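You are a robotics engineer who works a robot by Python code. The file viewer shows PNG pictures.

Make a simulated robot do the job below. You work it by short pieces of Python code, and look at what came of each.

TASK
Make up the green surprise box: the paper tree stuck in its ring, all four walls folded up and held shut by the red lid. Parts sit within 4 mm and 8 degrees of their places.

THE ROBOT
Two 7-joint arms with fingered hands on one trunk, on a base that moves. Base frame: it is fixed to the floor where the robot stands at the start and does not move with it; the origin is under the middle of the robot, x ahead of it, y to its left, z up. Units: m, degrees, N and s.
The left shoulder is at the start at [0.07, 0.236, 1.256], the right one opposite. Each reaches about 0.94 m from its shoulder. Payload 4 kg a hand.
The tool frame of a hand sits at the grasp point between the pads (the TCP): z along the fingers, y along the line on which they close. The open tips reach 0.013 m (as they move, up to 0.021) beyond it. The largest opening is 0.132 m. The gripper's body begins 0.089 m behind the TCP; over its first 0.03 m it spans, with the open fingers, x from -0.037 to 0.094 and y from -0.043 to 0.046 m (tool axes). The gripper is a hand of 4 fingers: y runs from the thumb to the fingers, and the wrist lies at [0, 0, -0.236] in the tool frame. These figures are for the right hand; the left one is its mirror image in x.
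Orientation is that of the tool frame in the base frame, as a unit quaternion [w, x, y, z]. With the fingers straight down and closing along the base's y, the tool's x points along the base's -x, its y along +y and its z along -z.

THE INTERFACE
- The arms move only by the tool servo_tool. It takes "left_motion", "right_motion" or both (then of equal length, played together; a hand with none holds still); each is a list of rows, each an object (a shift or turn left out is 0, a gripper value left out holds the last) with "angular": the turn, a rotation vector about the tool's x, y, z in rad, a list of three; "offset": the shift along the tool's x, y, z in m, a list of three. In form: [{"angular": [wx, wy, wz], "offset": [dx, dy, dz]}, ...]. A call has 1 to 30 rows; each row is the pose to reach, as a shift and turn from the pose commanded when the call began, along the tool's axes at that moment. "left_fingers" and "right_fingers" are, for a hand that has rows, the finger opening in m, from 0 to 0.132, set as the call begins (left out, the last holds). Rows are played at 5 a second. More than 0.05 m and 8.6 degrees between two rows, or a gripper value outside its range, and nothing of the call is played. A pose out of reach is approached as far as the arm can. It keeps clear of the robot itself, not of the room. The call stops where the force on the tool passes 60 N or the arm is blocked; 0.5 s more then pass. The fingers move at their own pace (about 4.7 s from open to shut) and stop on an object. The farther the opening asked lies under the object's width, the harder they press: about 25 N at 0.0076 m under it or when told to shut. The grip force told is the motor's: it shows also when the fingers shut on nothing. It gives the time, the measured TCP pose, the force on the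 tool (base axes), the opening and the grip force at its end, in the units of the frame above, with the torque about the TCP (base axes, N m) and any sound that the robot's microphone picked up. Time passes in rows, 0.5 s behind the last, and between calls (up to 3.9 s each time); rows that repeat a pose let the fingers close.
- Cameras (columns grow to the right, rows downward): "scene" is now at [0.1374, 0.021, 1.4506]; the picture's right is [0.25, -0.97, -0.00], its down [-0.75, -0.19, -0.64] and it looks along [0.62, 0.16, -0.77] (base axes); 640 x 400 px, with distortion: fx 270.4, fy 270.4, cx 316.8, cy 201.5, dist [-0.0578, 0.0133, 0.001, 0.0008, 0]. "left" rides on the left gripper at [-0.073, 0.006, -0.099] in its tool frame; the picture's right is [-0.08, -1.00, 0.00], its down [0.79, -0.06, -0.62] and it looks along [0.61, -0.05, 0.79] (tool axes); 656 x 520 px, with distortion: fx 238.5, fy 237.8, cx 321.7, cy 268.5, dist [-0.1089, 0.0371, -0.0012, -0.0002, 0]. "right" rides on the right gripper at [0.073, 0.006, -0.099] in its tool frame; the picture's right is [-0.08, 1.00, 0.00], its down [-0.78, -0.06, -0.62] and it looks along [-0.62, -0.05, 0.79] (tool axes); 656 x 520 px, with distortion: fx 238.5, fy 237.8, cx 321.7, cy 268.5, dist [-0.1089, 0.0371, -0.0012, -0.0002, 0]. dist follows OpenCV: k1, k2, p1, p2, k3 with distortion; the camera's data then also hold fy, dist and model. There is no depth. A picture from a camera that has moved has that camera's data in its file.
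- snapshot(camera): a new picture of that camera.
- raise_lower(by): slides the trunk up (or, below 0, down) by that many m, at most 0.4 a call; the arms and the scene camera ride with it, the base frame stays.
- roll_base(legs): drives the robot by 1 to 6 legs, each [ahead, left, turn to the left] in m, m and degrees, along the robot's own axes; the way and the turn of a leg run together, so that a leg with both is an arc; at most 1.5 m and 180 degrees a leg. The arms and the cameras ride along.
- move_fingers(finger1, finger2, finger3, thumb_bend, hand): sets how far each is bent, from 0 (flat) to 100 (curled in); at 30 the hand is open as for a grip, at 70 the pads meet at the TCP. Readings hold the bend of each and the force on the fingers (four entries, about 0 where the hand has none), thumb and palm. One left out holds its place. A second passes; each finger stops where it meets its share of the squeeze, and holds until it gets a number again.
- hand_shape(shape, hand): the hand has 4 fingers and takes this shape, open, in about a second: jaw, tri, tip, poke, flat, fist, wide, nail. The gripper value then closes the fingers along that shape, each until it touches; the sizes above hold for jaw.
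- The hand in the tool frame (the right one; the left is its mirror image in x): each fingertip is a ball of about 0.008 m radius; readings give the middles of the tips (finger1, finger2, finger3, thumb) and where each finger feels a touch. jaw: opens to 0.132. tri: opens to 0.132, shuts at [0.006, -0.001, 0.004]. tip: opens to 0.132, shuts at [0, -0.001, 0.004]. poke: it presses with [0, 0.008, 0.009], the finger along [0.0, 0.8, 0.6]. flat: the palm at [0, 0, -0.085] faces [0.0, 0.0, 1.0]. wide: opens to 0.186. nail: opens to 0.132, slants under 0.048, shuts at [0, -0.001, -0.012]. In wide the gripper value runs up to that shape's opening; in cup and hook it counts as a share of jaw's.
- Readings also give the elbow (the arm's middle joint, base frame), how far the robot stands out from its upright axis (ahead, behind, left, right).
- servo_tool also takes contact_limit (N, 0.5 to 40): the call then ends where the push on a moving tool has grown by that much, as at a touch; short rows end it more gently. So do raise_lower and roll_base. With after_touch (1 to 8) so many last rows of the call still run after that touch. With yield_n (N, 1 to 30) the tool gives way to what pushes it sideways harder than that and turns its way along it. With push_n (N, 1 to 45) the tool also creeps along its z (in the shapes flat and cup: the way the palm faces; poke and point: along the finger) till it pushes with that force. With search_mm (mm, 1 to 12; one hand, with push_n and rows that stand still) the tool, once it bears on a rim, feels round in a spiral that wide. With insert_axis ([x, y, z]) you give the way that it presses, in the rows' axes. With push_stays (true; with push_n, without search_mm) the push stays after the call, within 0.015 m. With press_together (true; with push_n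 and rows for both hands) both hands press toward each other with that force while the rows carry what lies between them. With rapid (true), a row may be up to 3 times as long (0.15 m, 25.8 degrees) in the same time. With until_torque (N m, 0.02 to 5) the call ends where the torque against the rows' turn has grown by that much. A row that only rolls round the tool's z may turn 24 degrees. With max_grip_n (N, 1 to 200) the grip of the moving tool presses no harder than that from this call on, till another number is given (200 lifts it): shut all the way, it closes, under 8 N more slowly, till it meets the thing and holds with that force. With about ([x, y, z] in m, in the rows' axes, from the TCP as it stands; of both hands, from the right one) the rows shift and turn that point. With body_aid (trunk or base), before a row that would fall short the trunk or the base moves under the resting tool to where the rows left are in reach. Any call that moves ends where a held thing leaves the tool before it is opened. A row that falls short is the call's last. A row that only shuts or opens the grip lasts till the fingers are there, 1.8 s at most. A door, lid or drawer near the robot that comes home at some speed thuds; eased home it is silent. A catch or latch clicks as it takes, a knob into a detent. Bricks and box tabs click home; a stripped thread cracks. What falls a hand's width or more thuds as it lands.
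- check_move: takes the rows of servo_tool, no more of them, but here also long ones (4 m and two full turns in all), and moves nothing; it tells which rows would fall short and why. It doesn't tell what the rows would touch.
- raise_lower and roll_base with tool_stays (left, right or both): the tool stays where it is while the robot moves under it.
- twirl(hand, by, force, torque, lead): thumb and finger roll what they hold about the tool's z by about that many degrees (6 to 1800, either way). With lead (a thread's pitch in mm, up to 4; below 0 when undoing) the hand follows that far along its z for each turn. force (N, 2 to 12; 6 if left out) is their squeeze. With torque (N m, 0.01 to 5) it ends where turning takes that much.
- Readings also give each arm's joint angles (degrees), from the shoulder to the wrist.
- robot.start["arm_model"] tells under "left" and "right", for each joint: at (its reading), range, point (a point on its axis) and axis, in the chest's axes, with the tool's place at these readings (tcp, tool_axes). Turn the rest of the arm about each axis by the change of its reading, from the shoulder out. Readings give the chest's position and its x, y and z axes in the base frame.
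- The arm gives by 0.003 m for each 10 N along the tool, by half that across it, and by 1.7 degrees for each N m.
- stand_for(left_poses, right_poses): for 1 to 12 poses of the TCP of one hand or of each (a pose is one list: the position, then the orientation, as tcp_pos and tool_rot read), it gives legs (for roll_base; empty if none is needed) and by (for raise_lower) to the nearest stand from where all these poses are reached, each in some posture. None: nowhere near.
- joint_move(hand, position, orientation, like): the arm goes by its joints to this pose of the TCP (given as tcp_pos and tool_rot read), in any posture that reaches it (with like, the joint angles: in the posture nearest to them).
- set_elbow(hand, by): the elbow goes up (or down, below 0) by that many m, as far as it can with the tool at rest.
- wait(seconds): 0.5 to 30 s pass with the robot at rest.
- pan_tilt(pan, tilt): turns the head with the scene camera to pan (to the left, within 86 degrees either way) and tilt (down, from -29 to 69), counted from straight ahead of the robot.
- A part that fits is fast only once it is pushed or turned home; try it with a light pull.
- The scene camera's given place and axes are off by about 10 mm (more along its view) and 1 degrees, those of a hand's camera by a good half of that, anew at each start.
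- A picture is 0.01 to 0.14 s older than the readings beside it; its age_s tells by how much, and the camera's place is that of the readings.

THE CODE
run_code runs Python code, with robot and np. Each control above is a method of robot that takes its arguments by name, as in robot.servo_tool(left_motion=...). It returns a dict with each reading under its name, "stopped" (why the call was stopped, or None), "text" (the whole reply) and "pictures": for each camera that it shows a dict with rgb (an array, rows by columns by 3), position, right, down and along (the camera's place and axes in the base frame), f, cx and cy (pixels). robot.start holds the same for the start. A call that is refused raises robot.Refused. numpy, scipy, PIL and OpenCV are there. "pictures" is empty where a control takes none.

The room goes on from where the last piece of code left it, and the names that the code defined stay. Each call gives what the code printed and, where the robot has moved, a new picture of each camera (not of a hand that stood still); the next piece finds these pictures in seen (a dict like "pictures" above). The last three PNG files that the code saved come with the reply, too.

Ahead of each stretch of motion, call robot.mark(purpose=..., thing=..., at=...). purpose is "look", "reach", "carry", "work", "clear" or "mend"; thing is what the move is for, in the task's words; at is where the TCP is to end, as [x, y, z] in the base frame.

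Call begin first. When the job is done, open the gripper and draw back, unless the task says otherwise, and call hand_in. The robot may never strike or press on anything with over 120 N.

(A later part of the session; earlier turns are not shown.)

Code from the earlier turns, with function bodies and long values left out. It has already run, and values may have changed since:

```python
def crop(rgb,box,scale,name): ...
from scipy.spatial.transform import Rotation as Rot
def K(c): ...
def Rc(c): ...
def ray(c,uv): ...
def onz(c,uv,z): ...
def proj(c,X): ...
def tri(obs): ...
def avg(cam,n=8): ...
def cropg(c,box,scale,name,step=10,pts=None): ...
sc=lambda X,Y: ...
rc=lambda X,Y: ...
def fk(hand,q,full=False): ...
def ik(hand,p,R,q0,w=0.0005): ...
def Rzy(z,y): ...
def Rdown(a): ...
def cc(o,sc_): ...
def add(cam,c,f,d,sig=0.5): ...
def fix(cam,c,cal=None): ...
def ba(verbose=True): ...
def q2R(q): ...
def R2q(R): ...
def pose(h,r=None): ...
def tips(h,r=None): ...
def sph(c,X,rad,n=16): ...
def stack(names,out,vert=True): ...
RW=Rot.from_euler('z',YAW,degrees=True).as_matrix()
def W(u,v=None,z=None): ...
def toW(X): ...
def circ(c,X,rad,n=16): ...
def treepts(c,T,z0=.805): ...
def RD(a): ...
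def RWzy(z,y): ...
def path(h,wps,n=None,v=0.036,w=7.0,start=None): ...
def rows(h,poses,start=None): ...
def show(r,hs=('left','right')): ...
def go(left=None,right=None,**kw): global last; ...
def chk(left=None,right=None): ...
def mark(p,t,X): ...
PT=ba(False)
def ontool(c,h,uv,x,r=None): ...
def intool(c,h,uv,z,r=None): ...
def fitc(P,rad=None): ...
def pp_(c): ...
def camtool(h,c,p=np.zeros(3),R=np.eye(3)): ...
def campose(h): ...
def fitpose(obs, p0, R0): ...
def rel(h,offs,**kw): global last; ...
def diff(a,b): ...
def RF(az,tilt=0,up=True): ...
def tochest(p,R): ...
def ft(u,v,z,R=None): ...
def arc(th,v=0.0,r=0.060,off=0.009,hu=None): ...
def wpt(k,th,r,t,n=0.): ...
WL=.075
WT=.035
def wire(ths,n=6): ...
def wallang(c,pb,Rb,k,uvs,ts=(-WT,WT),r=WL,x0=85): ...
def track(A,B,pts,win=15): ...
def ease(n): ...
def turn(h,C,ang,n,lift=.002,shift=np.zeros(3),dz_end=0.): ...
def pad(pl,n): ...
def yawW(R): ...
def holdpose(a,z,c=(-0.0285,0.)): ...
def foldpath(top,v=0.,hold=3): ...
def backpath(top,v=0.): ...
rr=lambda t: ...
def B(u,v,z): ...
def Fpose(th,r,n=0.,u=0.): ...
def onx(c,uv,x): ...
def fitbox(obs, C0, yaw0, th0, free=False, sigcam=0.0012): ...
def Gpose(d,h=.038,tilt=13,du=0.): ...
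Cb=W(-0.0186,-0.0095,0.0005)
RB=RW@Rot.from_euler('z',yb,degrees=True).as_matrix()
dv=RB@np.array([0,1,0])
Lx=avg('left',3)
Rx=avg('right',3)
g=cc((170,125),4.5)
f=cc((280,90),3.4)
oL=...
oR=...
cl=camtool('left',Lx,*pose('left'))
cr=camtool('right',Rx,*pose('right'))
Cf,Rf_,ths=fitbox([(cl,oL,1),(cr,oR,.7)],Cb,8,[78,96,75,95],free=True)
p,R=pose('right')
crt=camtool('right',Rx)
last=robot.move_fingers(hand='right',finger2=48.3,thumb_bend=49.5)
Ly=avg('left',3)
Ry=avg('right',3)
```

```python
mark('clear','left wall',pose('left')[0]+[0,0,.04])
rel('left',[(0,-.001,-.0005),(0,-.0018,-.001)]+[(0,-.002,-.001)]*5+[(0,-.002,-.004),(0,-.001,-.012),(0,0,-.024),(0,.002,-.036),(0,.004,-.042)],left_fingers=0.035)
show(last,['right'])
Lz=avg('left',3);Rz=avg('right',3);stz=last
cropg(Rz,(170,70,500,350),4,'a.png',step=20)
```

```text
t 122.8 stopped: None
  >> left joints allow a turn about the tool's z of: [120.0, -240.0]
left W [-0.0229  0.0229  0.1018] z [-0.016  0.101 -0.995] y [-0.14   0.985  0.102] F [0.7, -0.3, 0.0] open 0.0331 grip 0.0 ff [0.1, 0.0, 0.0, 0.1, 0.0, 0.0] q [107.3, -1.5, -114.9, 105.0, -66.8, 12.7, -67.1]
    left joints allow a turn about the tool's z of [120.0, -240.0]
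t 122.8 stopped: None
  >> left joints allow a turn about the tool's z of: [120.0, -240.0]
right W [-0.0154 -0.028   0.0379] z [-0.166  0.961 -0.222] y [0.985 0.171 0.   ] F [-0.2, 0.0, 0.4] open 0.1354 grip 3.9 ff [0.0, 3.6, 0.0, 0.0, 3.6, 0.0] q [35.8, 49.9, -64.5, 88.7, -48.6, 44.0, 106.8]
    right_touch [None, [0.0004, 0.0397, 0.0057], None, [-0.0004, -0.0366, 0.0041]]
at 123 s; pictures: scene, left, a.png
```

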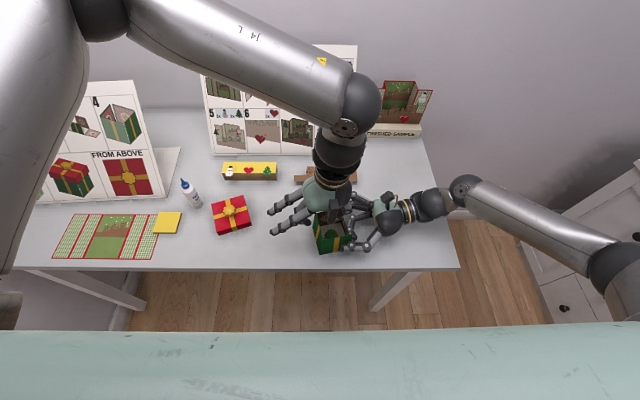

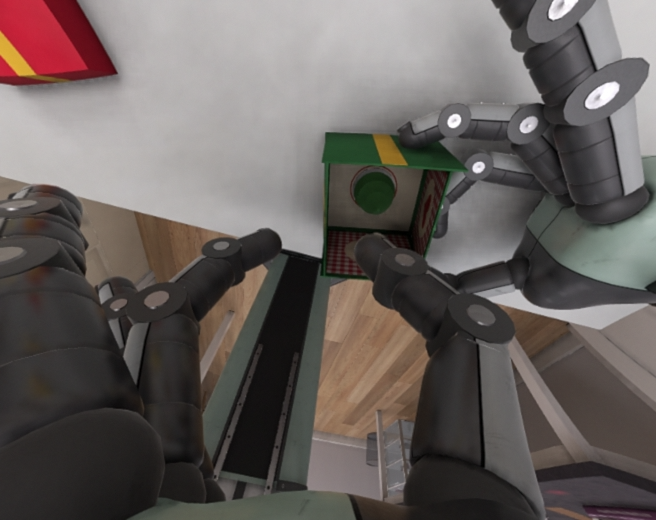

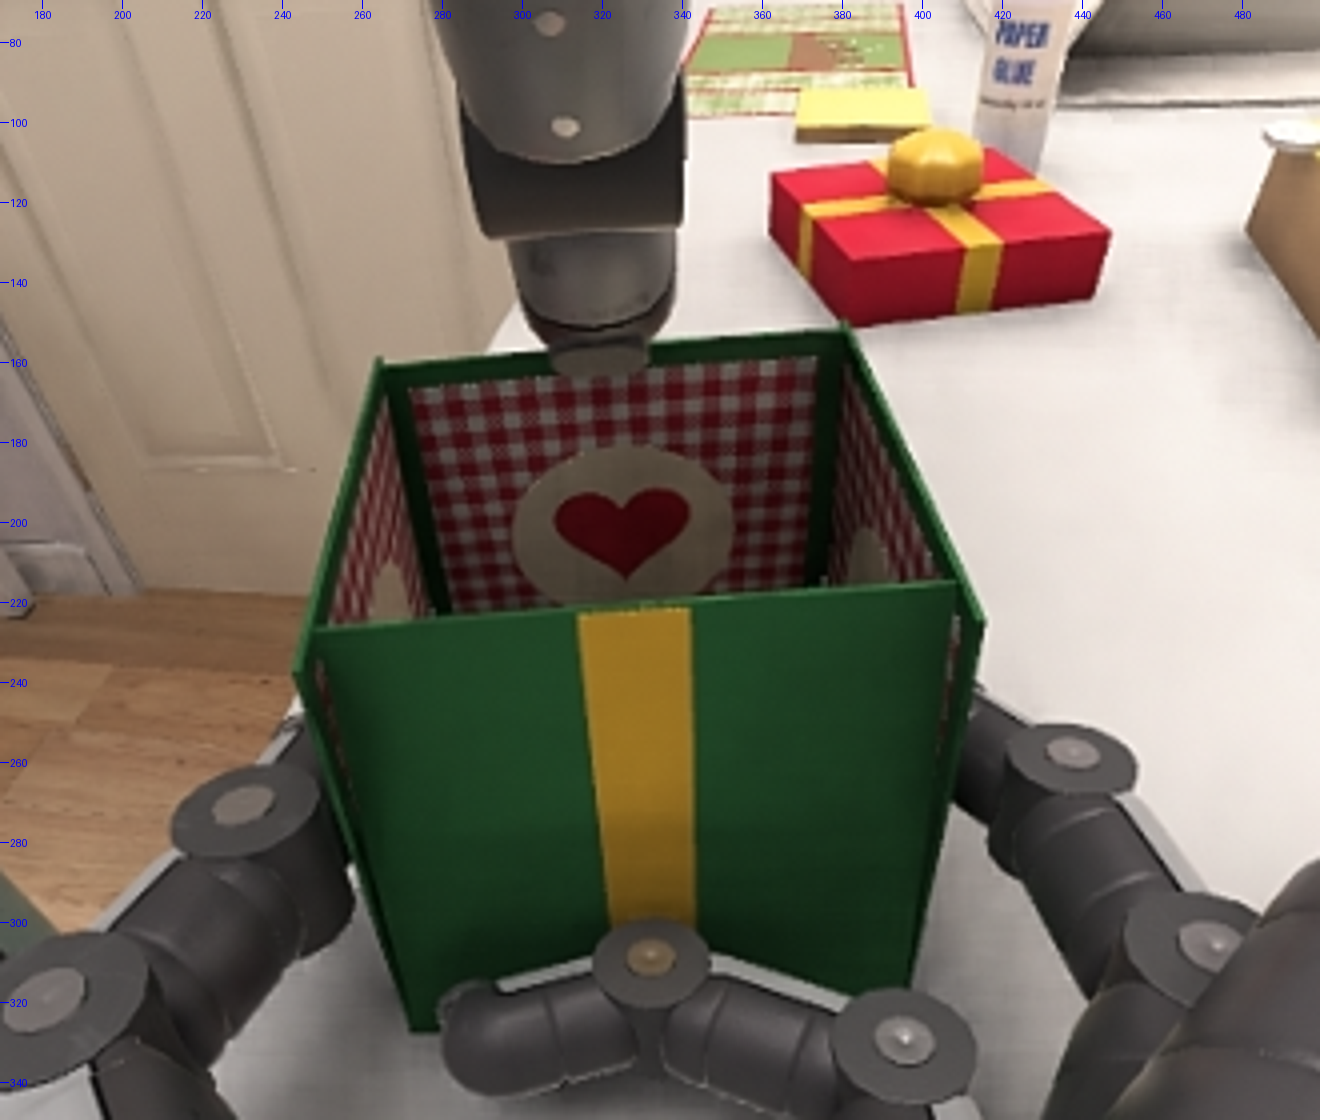

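```python
g=cc((170,70),4)
cr=camtool('right',Rz,*pose('right'));cl=camtool('left',Lz,*pose('left'))
oR=[((1,WL,WT),g(383,366)),((1,WL,-WT),g(847,329)),((0,WL,WT),g(843,321)),((0,WL,-WT),g(979,623)),((2,WL,-WT),g(382,358)),((2,WL,WT),g(299,672)),((3,WL,-WT),g(314,627)),((3,WL,WT),g(957,579)),((3,0,-.039,.001),g(412,1031))]
oL=[((0,WL,WT),(321.5,163.3)),((0,WL,-WT),(466.5,171)),((0,0,.039,.001),(325.7,131.8)),((2,WL,-WT),(320.5,274.5))]
Cf,Rf_,ths=fitbox([(cl,oL,1),(cr,oR,.5)],Cb,9,[94,96,94,100],free=True)
rim=np.mean([Cf+Rf_@wpt(k,ths[k],WL,t) for k in (0,2) for t in (-WT,WT)],0);print('rim',toW(rim).round(4))
LH=.0432
Ml=[(-LH,-LH,0),(LH,-LH,0),(-LH,LH,0),(-LH,-LH,-.021),(LH,-LH,-.021)]
Cl=np.mean([PT[k] for k in('lNL','lFL','lFR','lNR')],0);RL=RW@Rot.from_euler('z',19,degrees=True).as_matrix()
a,b,e=fitpose([(cr,Ml,[g(851,260),g(1111,232),g(770,173),g(846,325),g(1094,298)])],Cl,RL);print(toW(Cl),toW(a),yawW(b),e)
for z in (0,.004,.008,.012,.016,.02,.024): print(z,((proj(cr,a+[0,0,z])[0]-[170,70]+.5)*4).round(0),((proj(cr,a+RL@[.014,0,z])[0]-[170,70]+.5)*4).round(0))
chk(left=[(rim+[0,0,.05],RD(99.6)),(rim+[0,0,.012],RD(99.6))])
```

```text
C [-0.0176 -0.0092 -0.0002] yaw,tilts [11.3  0.6  0.1] th [ 93.8  95.9  93.8 100. ] cam shifts [[-0.8, -0.4, -1.2], [0.8, 0.4, 1.2]] maxres 1.9
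rim [-0.0168 -0.0093  0.0746]
[0.04676763 0.24819801 0.02106564] [0.04679444 0.24954691 0.02160864] 19.148840667592573 [ 0.3 -0.2  0.2 -0.2  0.1  0.  -0.3  0.4 -0.3 -0. ]
0 [929. 199.] [968. 195.]
0.004 [931. 186.] [970. 182.]
0.008 [933. 173.] [972. 169.]
0.012 [935. 160.] [975. 156.]
0.016 [937. 147.] [977. 143.]
0.02 [939. 134.] [979. 129.]
0.024 [941. 120.] [982. 116.]
every row is in reach
left fingertips at the last pose, as now bent (base frame): [[0.622, 0.028, 0.9], [0.633, -0.052, 0.882], [0.581, 0.007, 0.898], [0.654, -0.1, 0.884]]
at 123 s; pictures: scene
```

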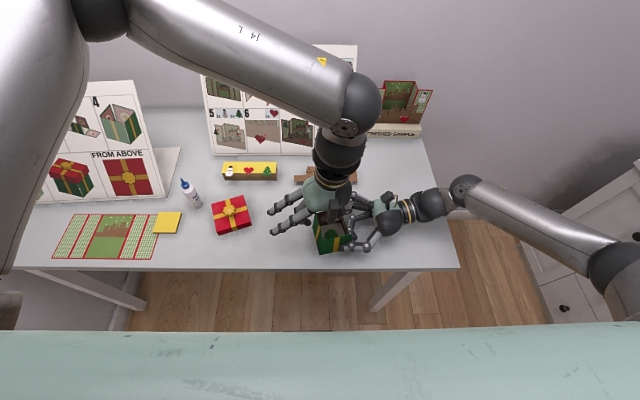

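```python
Gl=W(.0468,.2492,.038);Rl=RD(109)
mark('reach','red lid',Gl)
pl=path('left',[(W(-.012,.07,.118),RD(101)),(W(.035,.21,.105),RD(108)),(W(.0468,.2492,.065),Rl),(Gl,Rl)],n=14)
go(left=pl,left_fingers=0.052);show(last,['right'])
La2=avg('left',3);ct=camtool('left',La2)
Mtop=np.array([(LH,LH,0),(LH,-LH,0),(-LH,-LH,0),(-LH,LH,0)])
cropg(ct,(190,130,450,320),5,'a.png',step=20,pts=proj(ct,Mtop*[-1,1,1]+[0,0,.0165]))
```

```text
t 126.2 stopped: None
  >> left joints allow a turn about the tool's z of: [90.0, -260.0]
left W [0.0455 0.2488 0.0396] z [-0.002  0.002 -1.   ] y [-0.324  0.946  0.002] F [0.0, 0.2, 0.7] open 0.05 grip 0.0 ff [0.0, 0.1, 0.0, 0.0, 0.0, 0.0] q [102.3, 35.7, -126.1, 110.2, -59.7, -0.3, -89.1]
    left joints allow a turn about the tool's z of [90.0, -260.0]
t 126.2 stopped: None
  >> left joints allow a turn about the tool's z of: [90.0, -260.0]
right W [-0.0153 -0.0276  0.038 ] z [-0.168  0.961 -0.221] y [0.985 0.172 0.001] F [0.2, -0.2, 0.3] open 0.1354 grip 3.2 ff [0.1, 3.7, 0.0, 0.0, 3.5, 0.0] q [36.6, 50.4, -66.1, 89.0, -47.1, 44.5, 107.6]
    right_touch [None, [-0.0005, 0.0398, 0.0052], None, [-0.0003, -0.0375, 0.002]]
at 126 s; pictures: scene, left, a.png
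```

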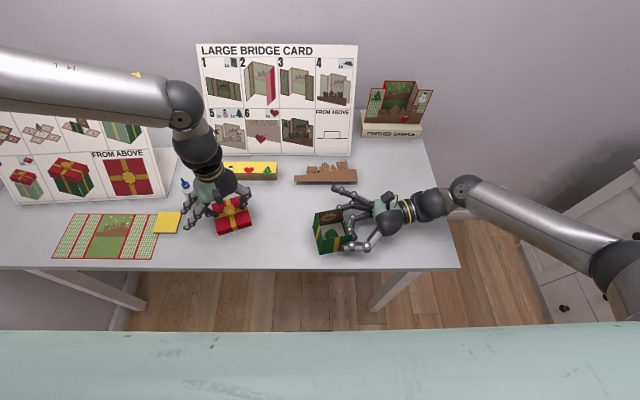

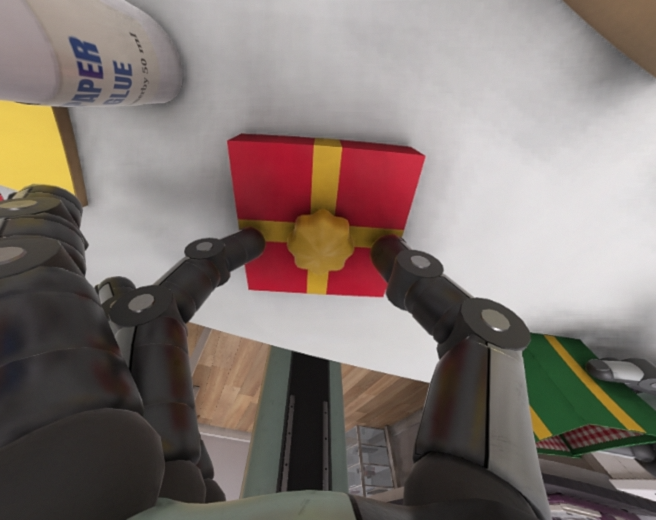

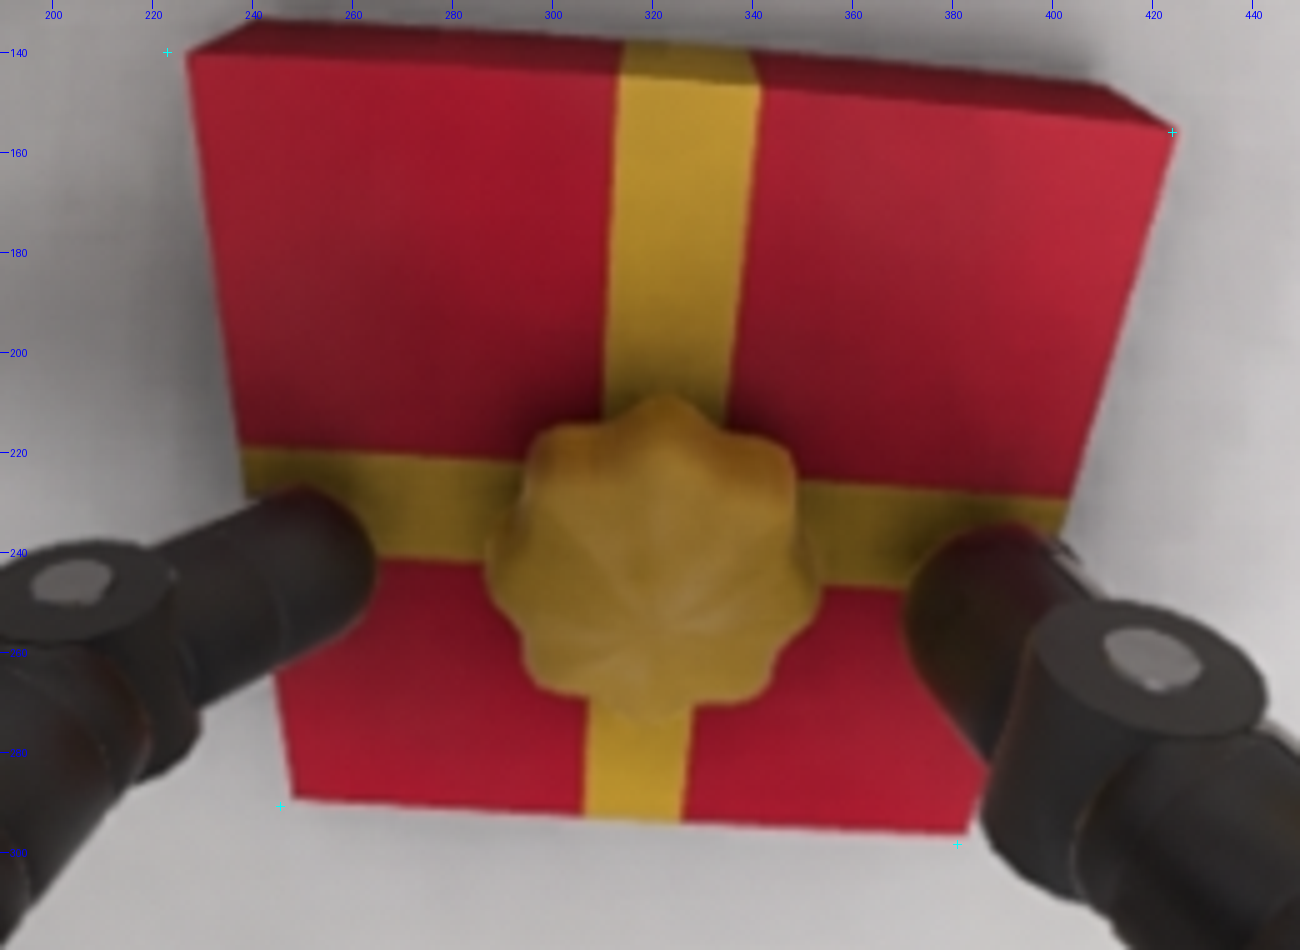

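```python
f=cc((190,130),5);uvl=[f(*a) for a in[(185,54),(1179,127),(967,835),(292,799)]]
pl0,Rl0,e=fitpose([(ct,Mtop,uvl)],[0,0,.017],np.diag([-1,1,-1.]));print(pl0.round(4),Rl0.round(3),e)
d=np.array([pl0[0],pl0[1]+.0005,pl0[2]-.0162]);print(d);assert np.abs(d).max()<.004
rel('left',[d]*6,left_fingers=0.0,max_grip_n=8)
assert last['left_opening']>.02 and last['left_grasp_force']>3
Lb2=avg('left',3);uv2=track(La2,Lb2,uvl);pl1,Rl1,e=fitpose([(ct,Mtop,uv2)],pl0,Rl0);print(pl1.round(4),Rl1.round(3),e)
cropg(Lb2,(190,120,450,320),4,'a.png',step=20,pts=uv2)
```

```text
[-0.     -0.0012  0.0179] [[-1.     0.005  0.003]
 [ 0.005  1.     0.   ]
 [-0.003  0.    -1.   ]] [-0.2 -0.3 -0.1  0.2 -0.1  0.   0.5  0.2]
[-0.00003327 -0.0006969   0.00174664]
t 127.8 stopped: None
  >> left joints allow a turn about the tool's z of: [90.0, -270.0]
left W [0.0468 0.2499 0.0377] z [-0.002  0.002 -1.   ] y [-0.324  0.946  0.002] F [-0.1, -0.1, -0.4] open 0.0271 grip 8.2 ff [0.0, 7.5, 0.1, 0.0, 7.7, 0.0] q [102.1, 35.7, -126.2, 109.9, -59.5, -0.3, -89.4]
    left_mean force [-0.14, -0.05, 0.14]
    left_touch [None, [0.0006, 0.0163, 0.0057], None, [0.0003, -0.0167, 0.0051]]
    left joints allow a turn about the tool's z of [90.0, -270.0]
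[-0.017   0.0042 -0.053 ] [[-0.861 -0.178  0.476]
 [-0.501  0.451 -0.738]
 [-0.083 -0.875 -0.478]] [  0.3   0.5  22.7   9.9 -65.5  10.6  20.4   4.4]
at 128 s; pictures: scene, left, a.png
```

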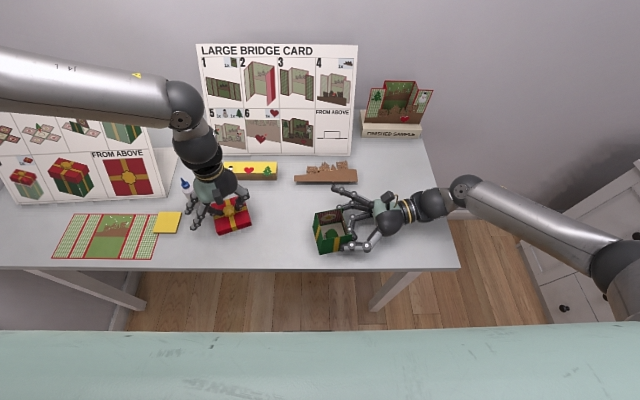

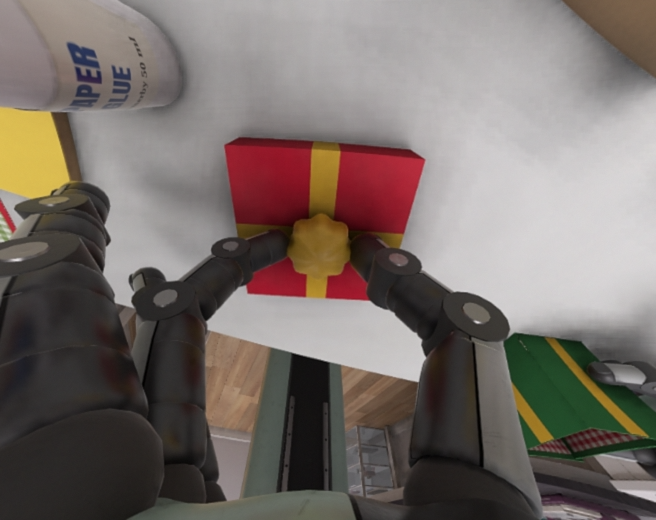

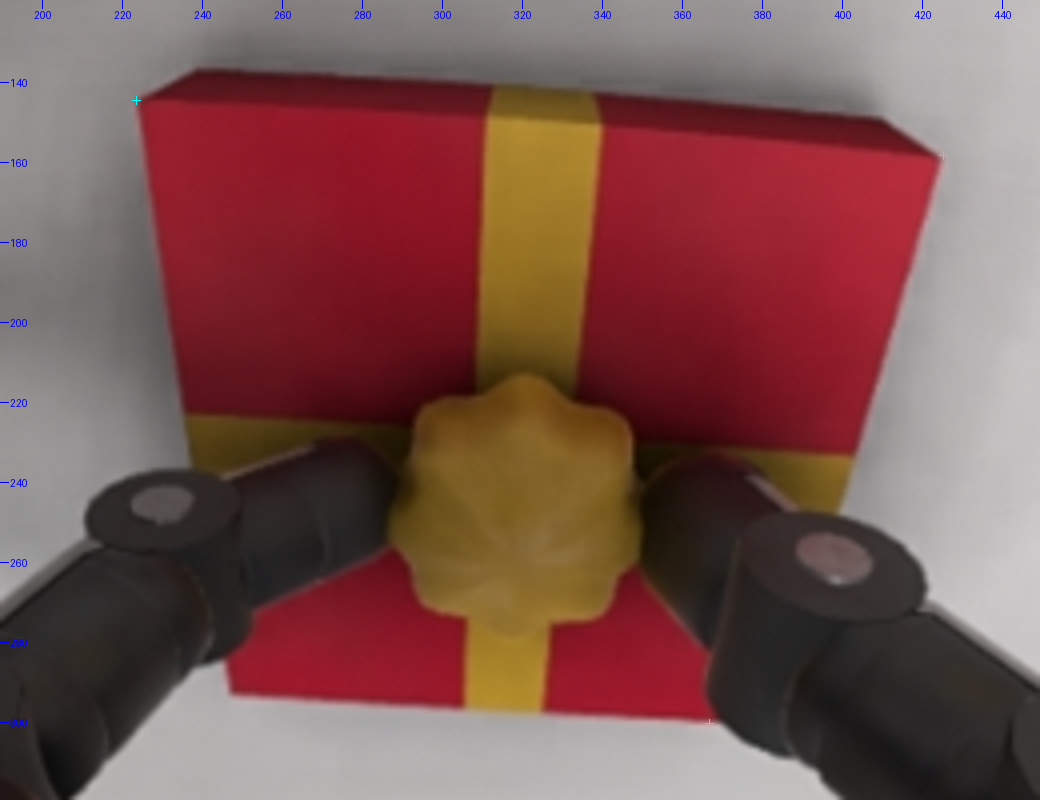

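```python
Gh=rim+[0,0,.047];Rh=RD(100.8)
mark('carry','red lid',rim+[0,0,.017])
p,R=pose('left')
pl=path('left',[(p+[0,0,.03],R),(W(.03,.19,.118),RD(106)),(W(-.002,.07,.138),RD(102)),(Gh,Rh)],n=15)
go(left=pl);show(last,['right'])
Lc2=avg('left',3);Rc2=avg('right',3);Sc2=avg('scene',4)
cropg(Lc2,(190,110,470,320),4,'a.png',step=20);cropg(Rc2,(190,50,470,350),4,'b.png',step=20)
```

```text
t 131.2 stopped: None
  >> left joints allow a turn about the tool's z of: [120.0, -240.0]
left W [-0.0186 -0.0109  0.1211] z [ 0.006  0.004 -1.   ] y [-0.186  0.982  0.003] F [-0.3, 0.6, 0.0] open 0.0267 grip 8.5 ff [0.0, 7.6, 0.0, 0.0, 7.7, 0.1] q [106.2, -0.1, -109.8, 104.5, -67.1, 10.3, -64.6]
    left_touch [None, [0.001, 0.0158, 0.0067], None, [0.0, -0.0159, 0.0051]]
    left joints allow a turn about the tool's z of [120.0, -240.0]
t 131.2 stopped: None
  >> left joints allow a turn about the tool's z of: [120.0, -240.0]
right W [-0.0153 -0.0282  0.0379] z [-0.168  0.961 -0.221] y [0.985 0.172 0.001] F [-1.1, 0.3, -0.5] open 0.1354 grip 4.0 ff [0.0, 3.8, 0.1, 0.1, 3.5, 0.1] q [36.6, 50.3, -66.1, 88.9, -47.1, 44.4, 107.5]
    right_touch [None, [0.0003, 0.0402, 0.0047], None, [0.0006, -0.0365, 0.0032]]
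at 131 s; pictures: scene, left, a.png, b.png
```

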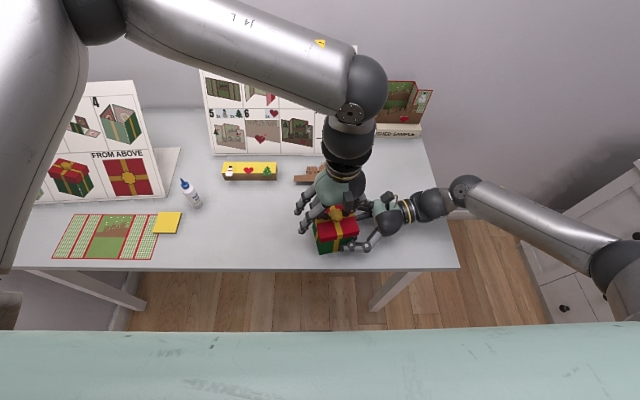

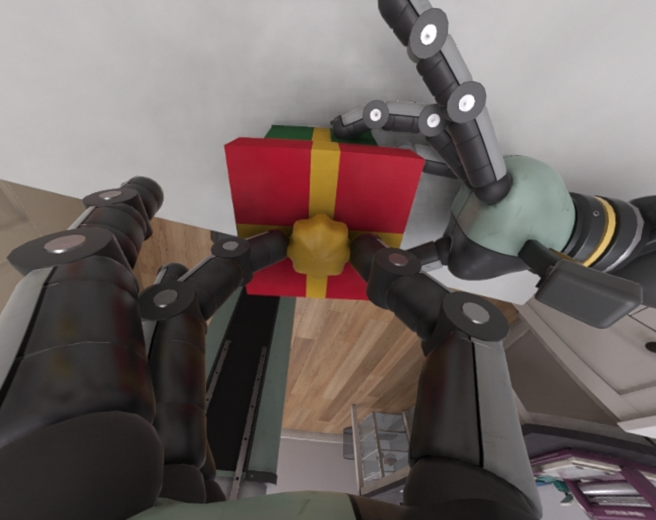

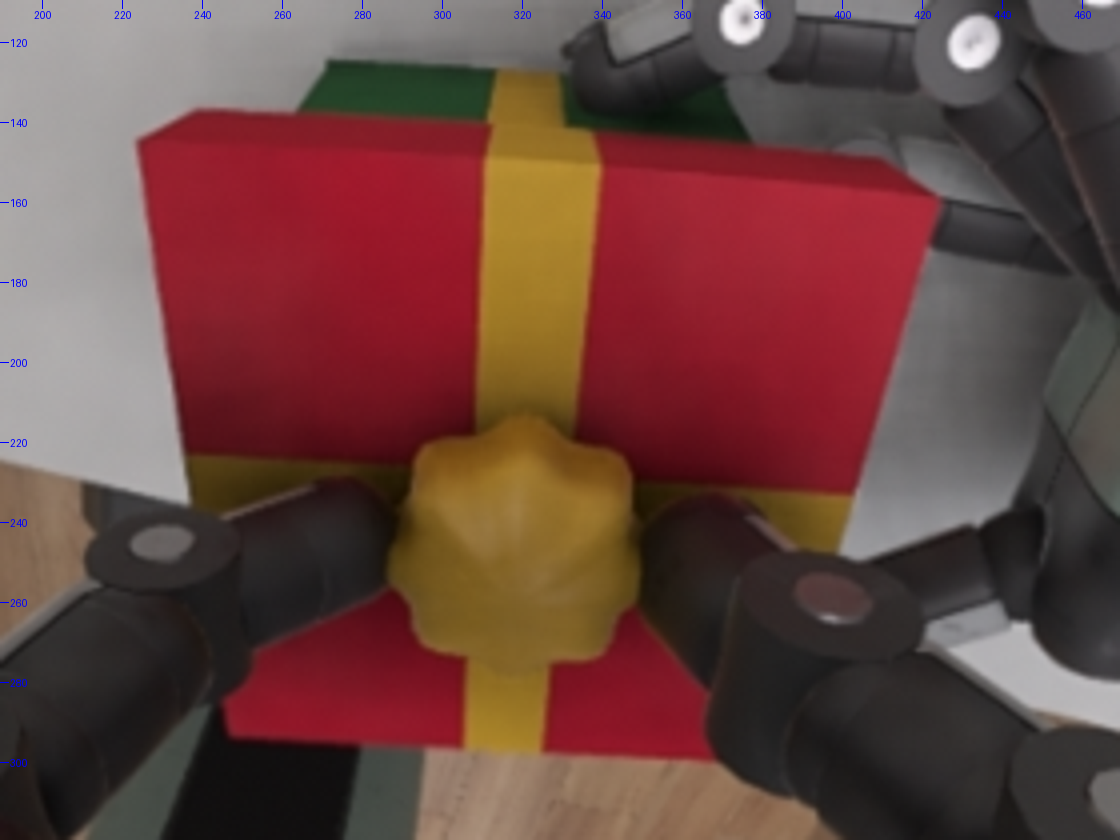

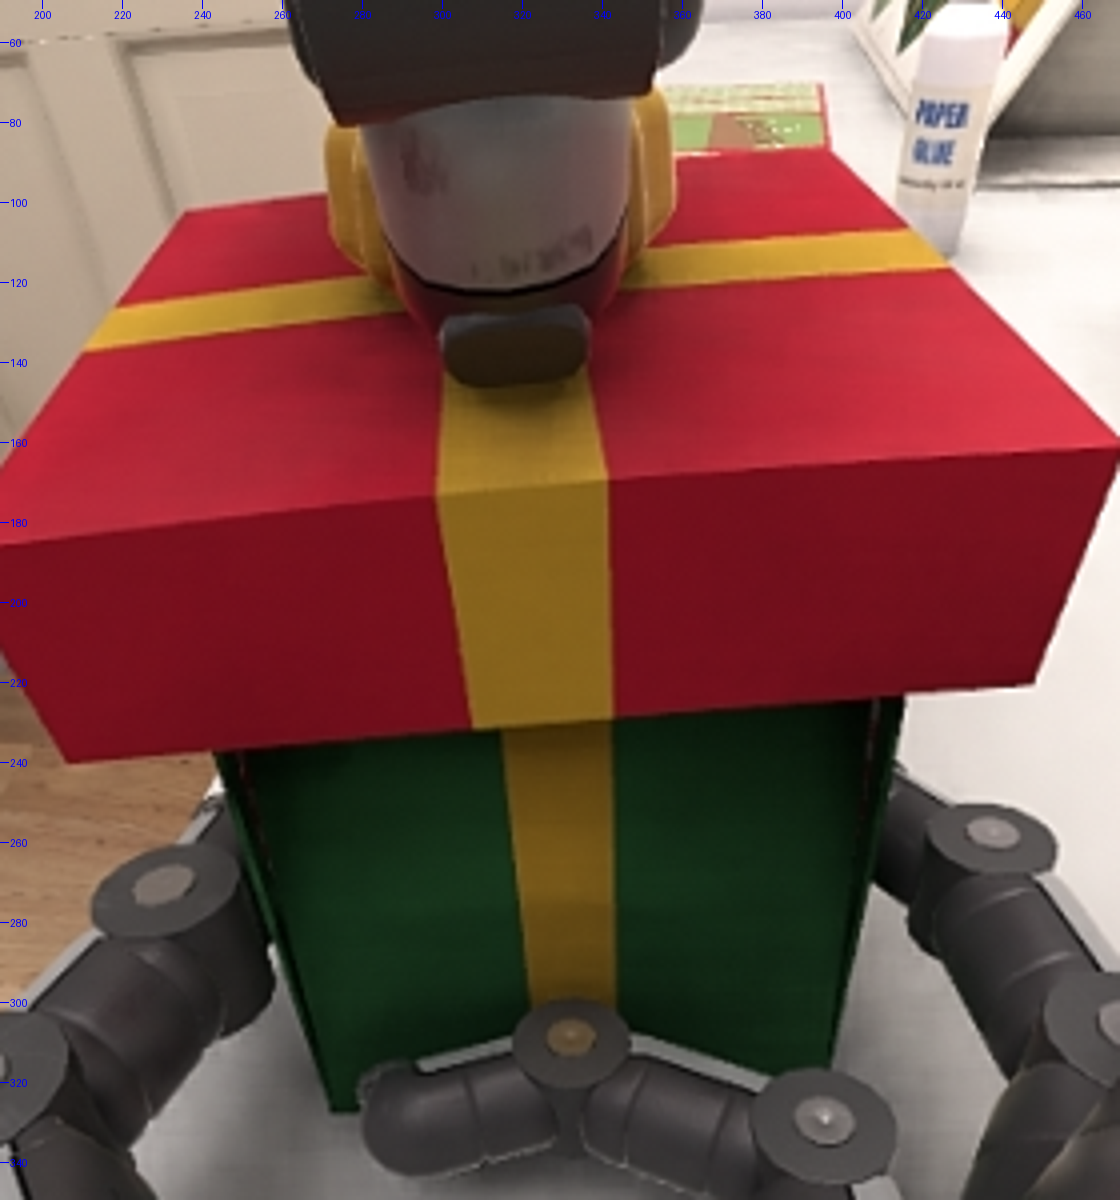

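```python
g=cc((190,50),4);cr=camtool('right',Rc2,*pose('right',stz))
Ml=[(-LH,LH,0),(LH,LH,0),(LH,-LH,0),(-LH,-LH,-.021),(LH,-LH,-.021)]
a,b,e=fitpose([(cr,Ml,[g(184,212),g(829,149),g(1126,446),g(67,764),g(1035,683)])],rim+[0,0,.03],Rf_);print('lid',toW(a).round(4),yawW(b),(RW.T@b)[:,2].round(3),e)
Cr,Rr2,thr=fitbox([(cr,oR,.5)],Cb,9,[94,96,94,100],free=True)
rimr=np.mean([Cr+Rr2@wpt(k,thr[k],WL,t) for k in (0,2) for t in (-WT,WT)],0);print('rim',toW(rimr).round(4))
f=cc((190,110),4);cl=camtool('left',Lc2,*pose('left'))
p,R=pose('left');a2,b2,e=fitpose([(cl,[(LH,LH,0),(LH,-LH,0),(-LH,LH,0),(LH,LH,-.021),(LH,-LH,-.021)],[f(137,141),f(941,199),f(229,737),f(195,109),f(882,159)])],a,b);print('lid(L)',toW(a2).round(4),yawW(b2),e)
c1,c2=onz(cl,f(328,60),.8),onz(cl,f(724,84),.8);print(toW(c1),toW(c2),np.degrees(np.arctan2(*(RW.T@(c1-c2))[[1,0]]))-90, toW((c1+c2)/2-Rf_@[.041,0,0]))
cs=fix('scene',Sc2);cropg(cs,(290,195,380,265),13,'a.png',pts=proj(cs,Cf+wire(ths,2)@Rf_.T))
```

```text
lid [-0.0171 -0.0113  0.1069] 11.333212687942494 [-0.01   0.004  1.   ] [ 0.6  0.5 -0.7 -0.6  0.1  1.  -0.5 -0.4  0.4 -0.7]
C [-0.0167 -0.0088  0.0009] yaw,tilts [11.2  0.5  0. ] th [ 93.8  95.9  93.7 100. ] cam shifts [[-0.0, 0.0, 0.0]] maxres 1.9
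rim [-0.016  -0.0088  0.0758]
lid(L) [-0.0197 -0.0118  0.1053] 11.08663695143123 [-0.  -0.2 -0.  -0.1  0.3 -0.  -0.2  0.1  0.   0.3]
[0.01274329 0.03748705 0.        ] [ 0.02900818 -0.0400001   0.        ] 11.854530719869857 [-0.01932475 -0.00930325  0.00041392]
at 131 s; pictures: a.png
```

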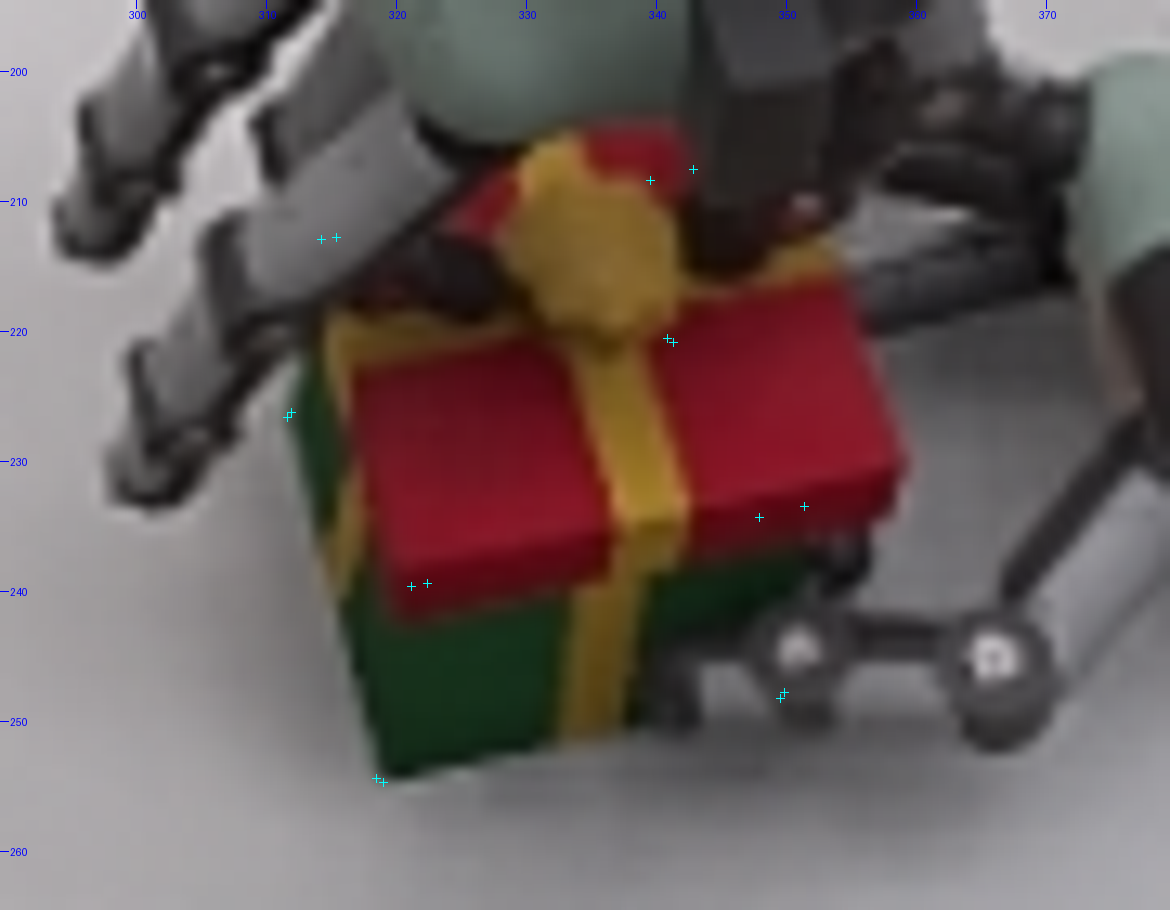

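```python
dx,dy=-.001,.0023
rel('left',[(dx*.7,dy*.7,.002),(dx,dy,.006),(dx,dy,.011),(dx,dy,.016),(dx,dy,.021),(dx,dy,.025),(dx,dy,.028)],contact_limit=4)
ok=last['stopped'] is None
if ok:
    mark('work','red lid',rim+[0,0,.017])
    rel('left',[(0,0,0)]*5,push_n=5)
show(last,['right'])
Ld2=avg('left',3);Rd2=avg('right',3);Sd2=avg('scene',4)
cropg(Rd2,(170,90,490,350),4,'a.png',step=20);cropg(Sd2,(290,195,380,265),10,'b.png')
```

```text
t 133.0 stopped: None
  >> left joints allow a turn about the tool's z of: [120.0, -240.0]
left W [-0.0163 -0.0091  0.0946] z [ 0.006  0.002 -1.   ] y [-0.186  0.982  0.001] F [0.8, 0.3, -0.8] open 0.0267 grip 7.7 ff [0.0, 7.6, 0.0, 0.0, 7.8, 0.0] q [103.3, -0.7, -112.2, 103.2, -65.5, 7.4, -65.5]
    left_touch [None, [0.0014, 0.016, 0.0058], None, [-0.0003, -0.0166, 0.0052]]
    left joints allow a turn about the tool's z of [120.0, -240.0]
t 134.1 stopped: None
  >> left joints allow a turn about the tool's z of: [120.0, -240.0]
left W [-0.0153 -0.0095  0.0926] z [ 0.008 -0.    -1.   ] y [-0.188  0.982 -0.002] F [-0.3, 1.3, 5.5] open 0.0274 grip 7.9 ff [0.0, 9.1, 0.0, 0.0, 8.8, 0.0] q [103.0, -0.7, -112.4, 102.9, -65.3, 7.2, -65.7]
    left_mean force [-0.28, 0.14, 3.29]
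    left_touch [None, [0.0011, 0.0157, 0.0066], None, [0.0, -0.017, 0.0053]]
    left joints allow a turn about the tool's z of [120.0, -240.0]
t 134.1 stopped: None
  >> left joints allow a turn about the tool's z of: [120.0, -240.0]
right W [-0.0154 -0.0281  0.0377] z [-0.167  0.96  -0.223] y [0.985 0.172 0.003] F [0.7, -1.0, -0.2] open 0.1352 grip 3.5 ff [0.0, 3.7, 0.0, 0.0, 3.6, 0.0] q [36.7, 50.3, -66.2, 88.8, -47.1, 44.5, 107.4]
    right_mean force [0.47, -0.08, -0.1]
    right_touch [None, [0.0, 0.0389, 0.0063], None, [0.0001, -0.0373, 0.0032]]
at 134 s; pictures: scene, left, a.png, b.png
```

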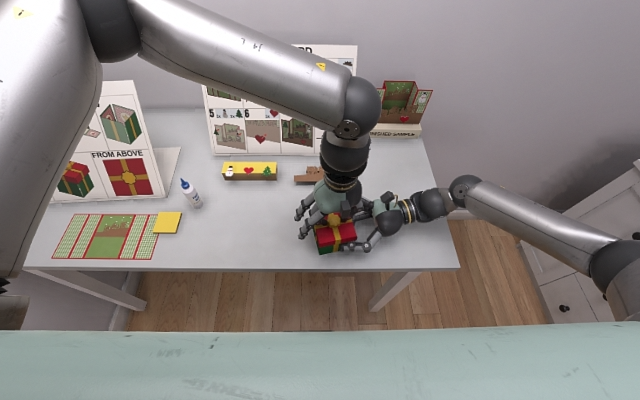

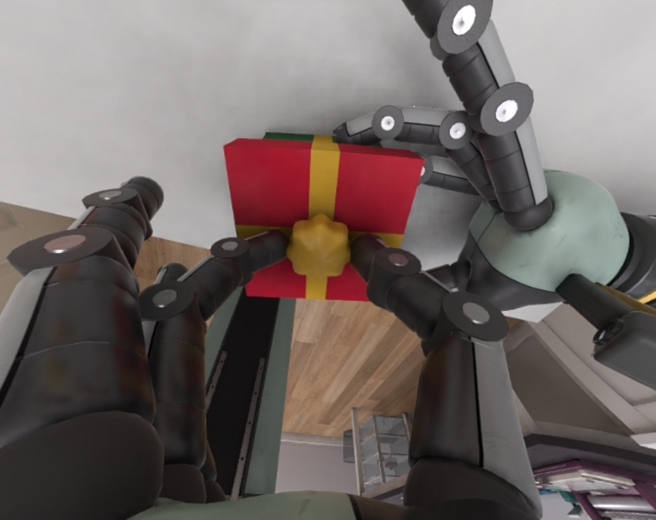

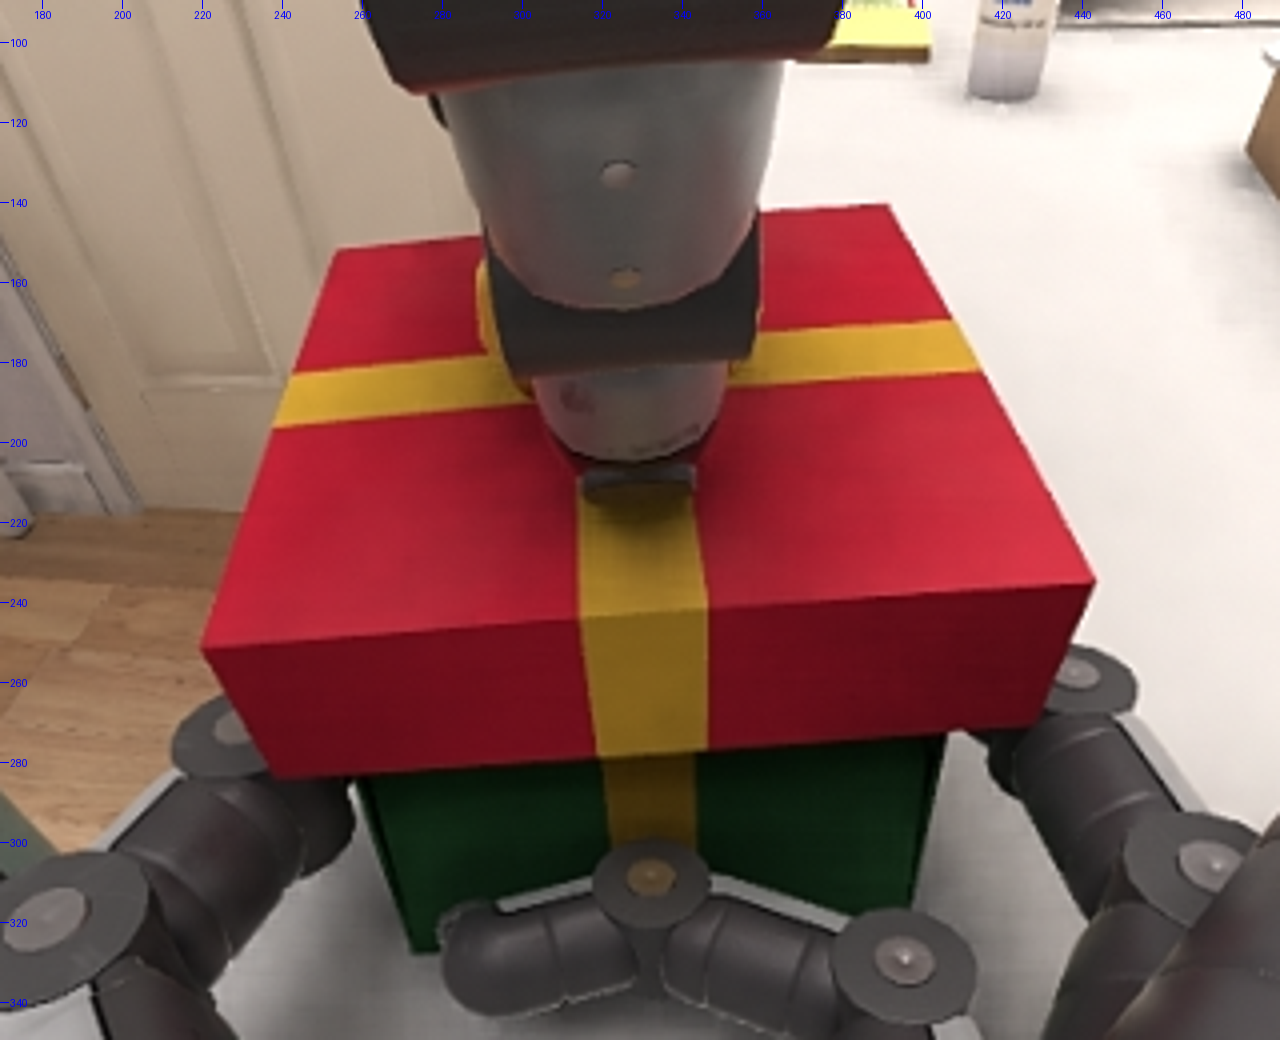

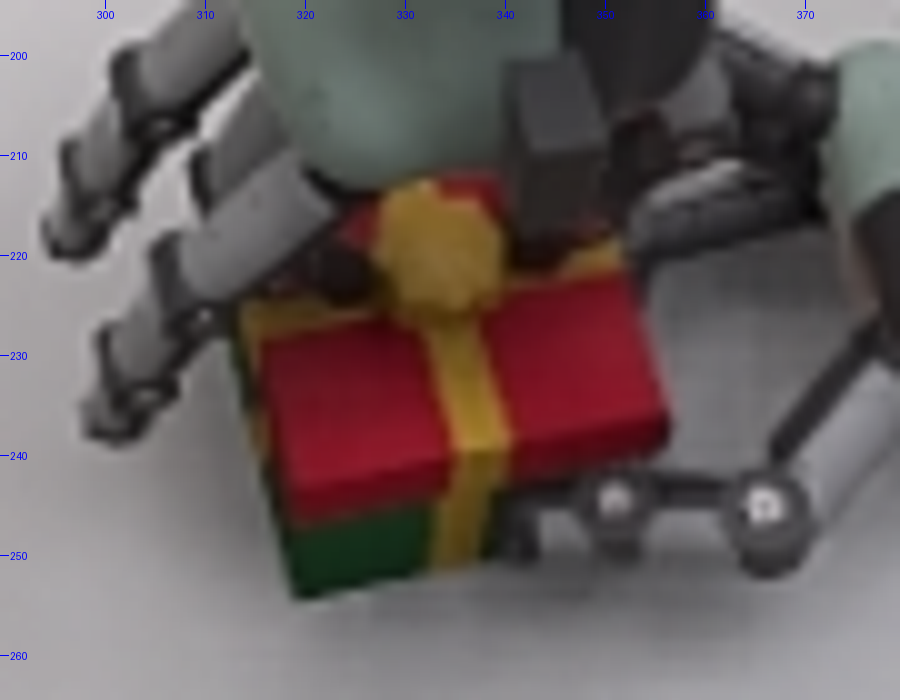

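```python
g=cc((170,90),4)
Ml6=[(-LH,LH,0),(LH,LH,0),(LH,-LH,0),(-LH,-LH,0),(-LH,-LH,-.021),(LH,-LH,-.021)]
a,b,e=fitpose([(cr,Ml6,[g(336,250),g(889,204),g(1097,579),g(200,650),g(275,779),g(1036,725)])],rim,Rf_);print('lid',toW(a).round(4),yawW(b),(RW.T@b)[:,2].round(3),e)
assert toW(a)[2]<.081
p,R=pose('right');dv=Rf_@np.array([0,1,0]);dv[2]=0
mark('clear','four walls',p-dv*.11+[0,0,.01])
rel('left',[(0,0,-.002),(0,0,-.0032)])
last=robot.move_fingers(hand='right',finger2=32,thumb_bend=32);print(last['right_fingertips']);show(last)
p,R=pose('right')
go(right=[(p-dv*d+[0,0,max(0,d-.04)*.1],R) for d in (.002,.006,.014,.028,.048,.07,.085,.09)]);show(last,['left'])
Re2=avg('right',4);Se2=avg('scene',4)
cropg(Re2,(240,80,420,250),6,'a.png',step=20);cropg(Se2,(290,195,380,265),10,'b.png')
```

```text
lid [-0.0156 -0.0098  0.0776] 11.362281369860266 [0. 0. 1.] [ 0.1  0.4 -0.3 -0.   0.1  1.  -0.   0.3 -0.4 -0.7  0.5 -1.1]
t 134.7 stopped: None
  >> left joints allow a turn about the tool's z of: [120.0, -240.0]
left W [-0.0158 -0.0098  0.0929] z [ 0.006  0.002 -1.   ] y [-0.188  0.982  0.001] F [0.4, 0.1, 0.0] open 0.0273 grip 8.1 ff [0.0, 7.7, 0.1, 0.0, 7.9, 0.1] q [103.2, -0.6, -112.3, 103.1, -65.4, 7.3, -65.6]
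    left_touch [None, [0.0013, 0.0158, 0.006], None, [0.0, -0.0173, 0.0052]]
    left joints allow a turn about the tool's z of [120.0, -240.0]
[[0.0233, 0.1028, -0.0125], [-0.0008, 0.0671, 0.0065], [-0.0233, -0.02, -0.0288], [0.0, -0.0655, 0.0046]]
t 136.0 stopped: None
left W [-0.0159 -0.0099  0.093 ] z [ 0.006  0.002 -1.   ] y [-0.188  0.982  0.001] F [-0.5, 0.7, 0.1] open 0.0273 grip 8.0 ff [0.0, 7.7, 0.0, 0.1, 7.8, 0.0] q [103.2, -0.7, -112.3, 103.1, -65.5, 7.3, -65.6]
    left_mean force [-0.21, 0.11, -0.22]
    left_touch [None, [0.001, 0.0164, 0.0057], None, [-0.0004, -0.0155, 0.0047]]
right W [-0.0153 -0.0281  0.0379] z [-0.166  0.961 -0.222] y [0.985 0.171 0.   ] F [0.0, -0.5, -0.2] open 0.1569 grip 0.5 ff [0.0, 0.0, 0.2, 0.0, 0.1, 0.0] q [36.6, 50.3, -66.1, 88.9, -47.1, 44.5, 107.6]
    right_mean force [0.05, -0.22, 0.1]
t 138.1 stopped: None
  >> right joints allow a turn about the tool's z of: [90.0, -330.0]
right W [ 0.003  -0.116   0.0436] z [-0.166  0.961 -0.223] y [0.985 0.17  0.001] F [-0.4, 0.4, 0.3] open 0.1641 grip 0.0 ff [0.0, 0.1, 0.0, 0.0, 0.0, 0.0] q [43.2, 54.9, -70.8, 79.8, -55.3, 56.1, 98.3]
    right joints allow a turn about the tool's z of [90.0, -330.0]
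t 138.1 stopped: None
  >> right joints allow a turn about the tool's z of: [90.0, -330.0]
left W [-0.0159 -0.0099  0.093 ] z [ 0.006  0.002 -1.   ] y [-0.188  0.982  0.001] F [-0.9, 0.3, 0.5] open 0.0273 grip 8.3 ff [0.1, 7.7, 0.0, 0.0, 7.9, 0.1] q [103.2, -0.6, -112.3, 103.2, -65.4, 7.3, -65.6]
    left_touch [None, [0.0011, 0.0166, 0.0062], None, [-0.0005, -0.0178, 0.0051]]
at 138 s; pictures: scene, right, a.png, b.png
```

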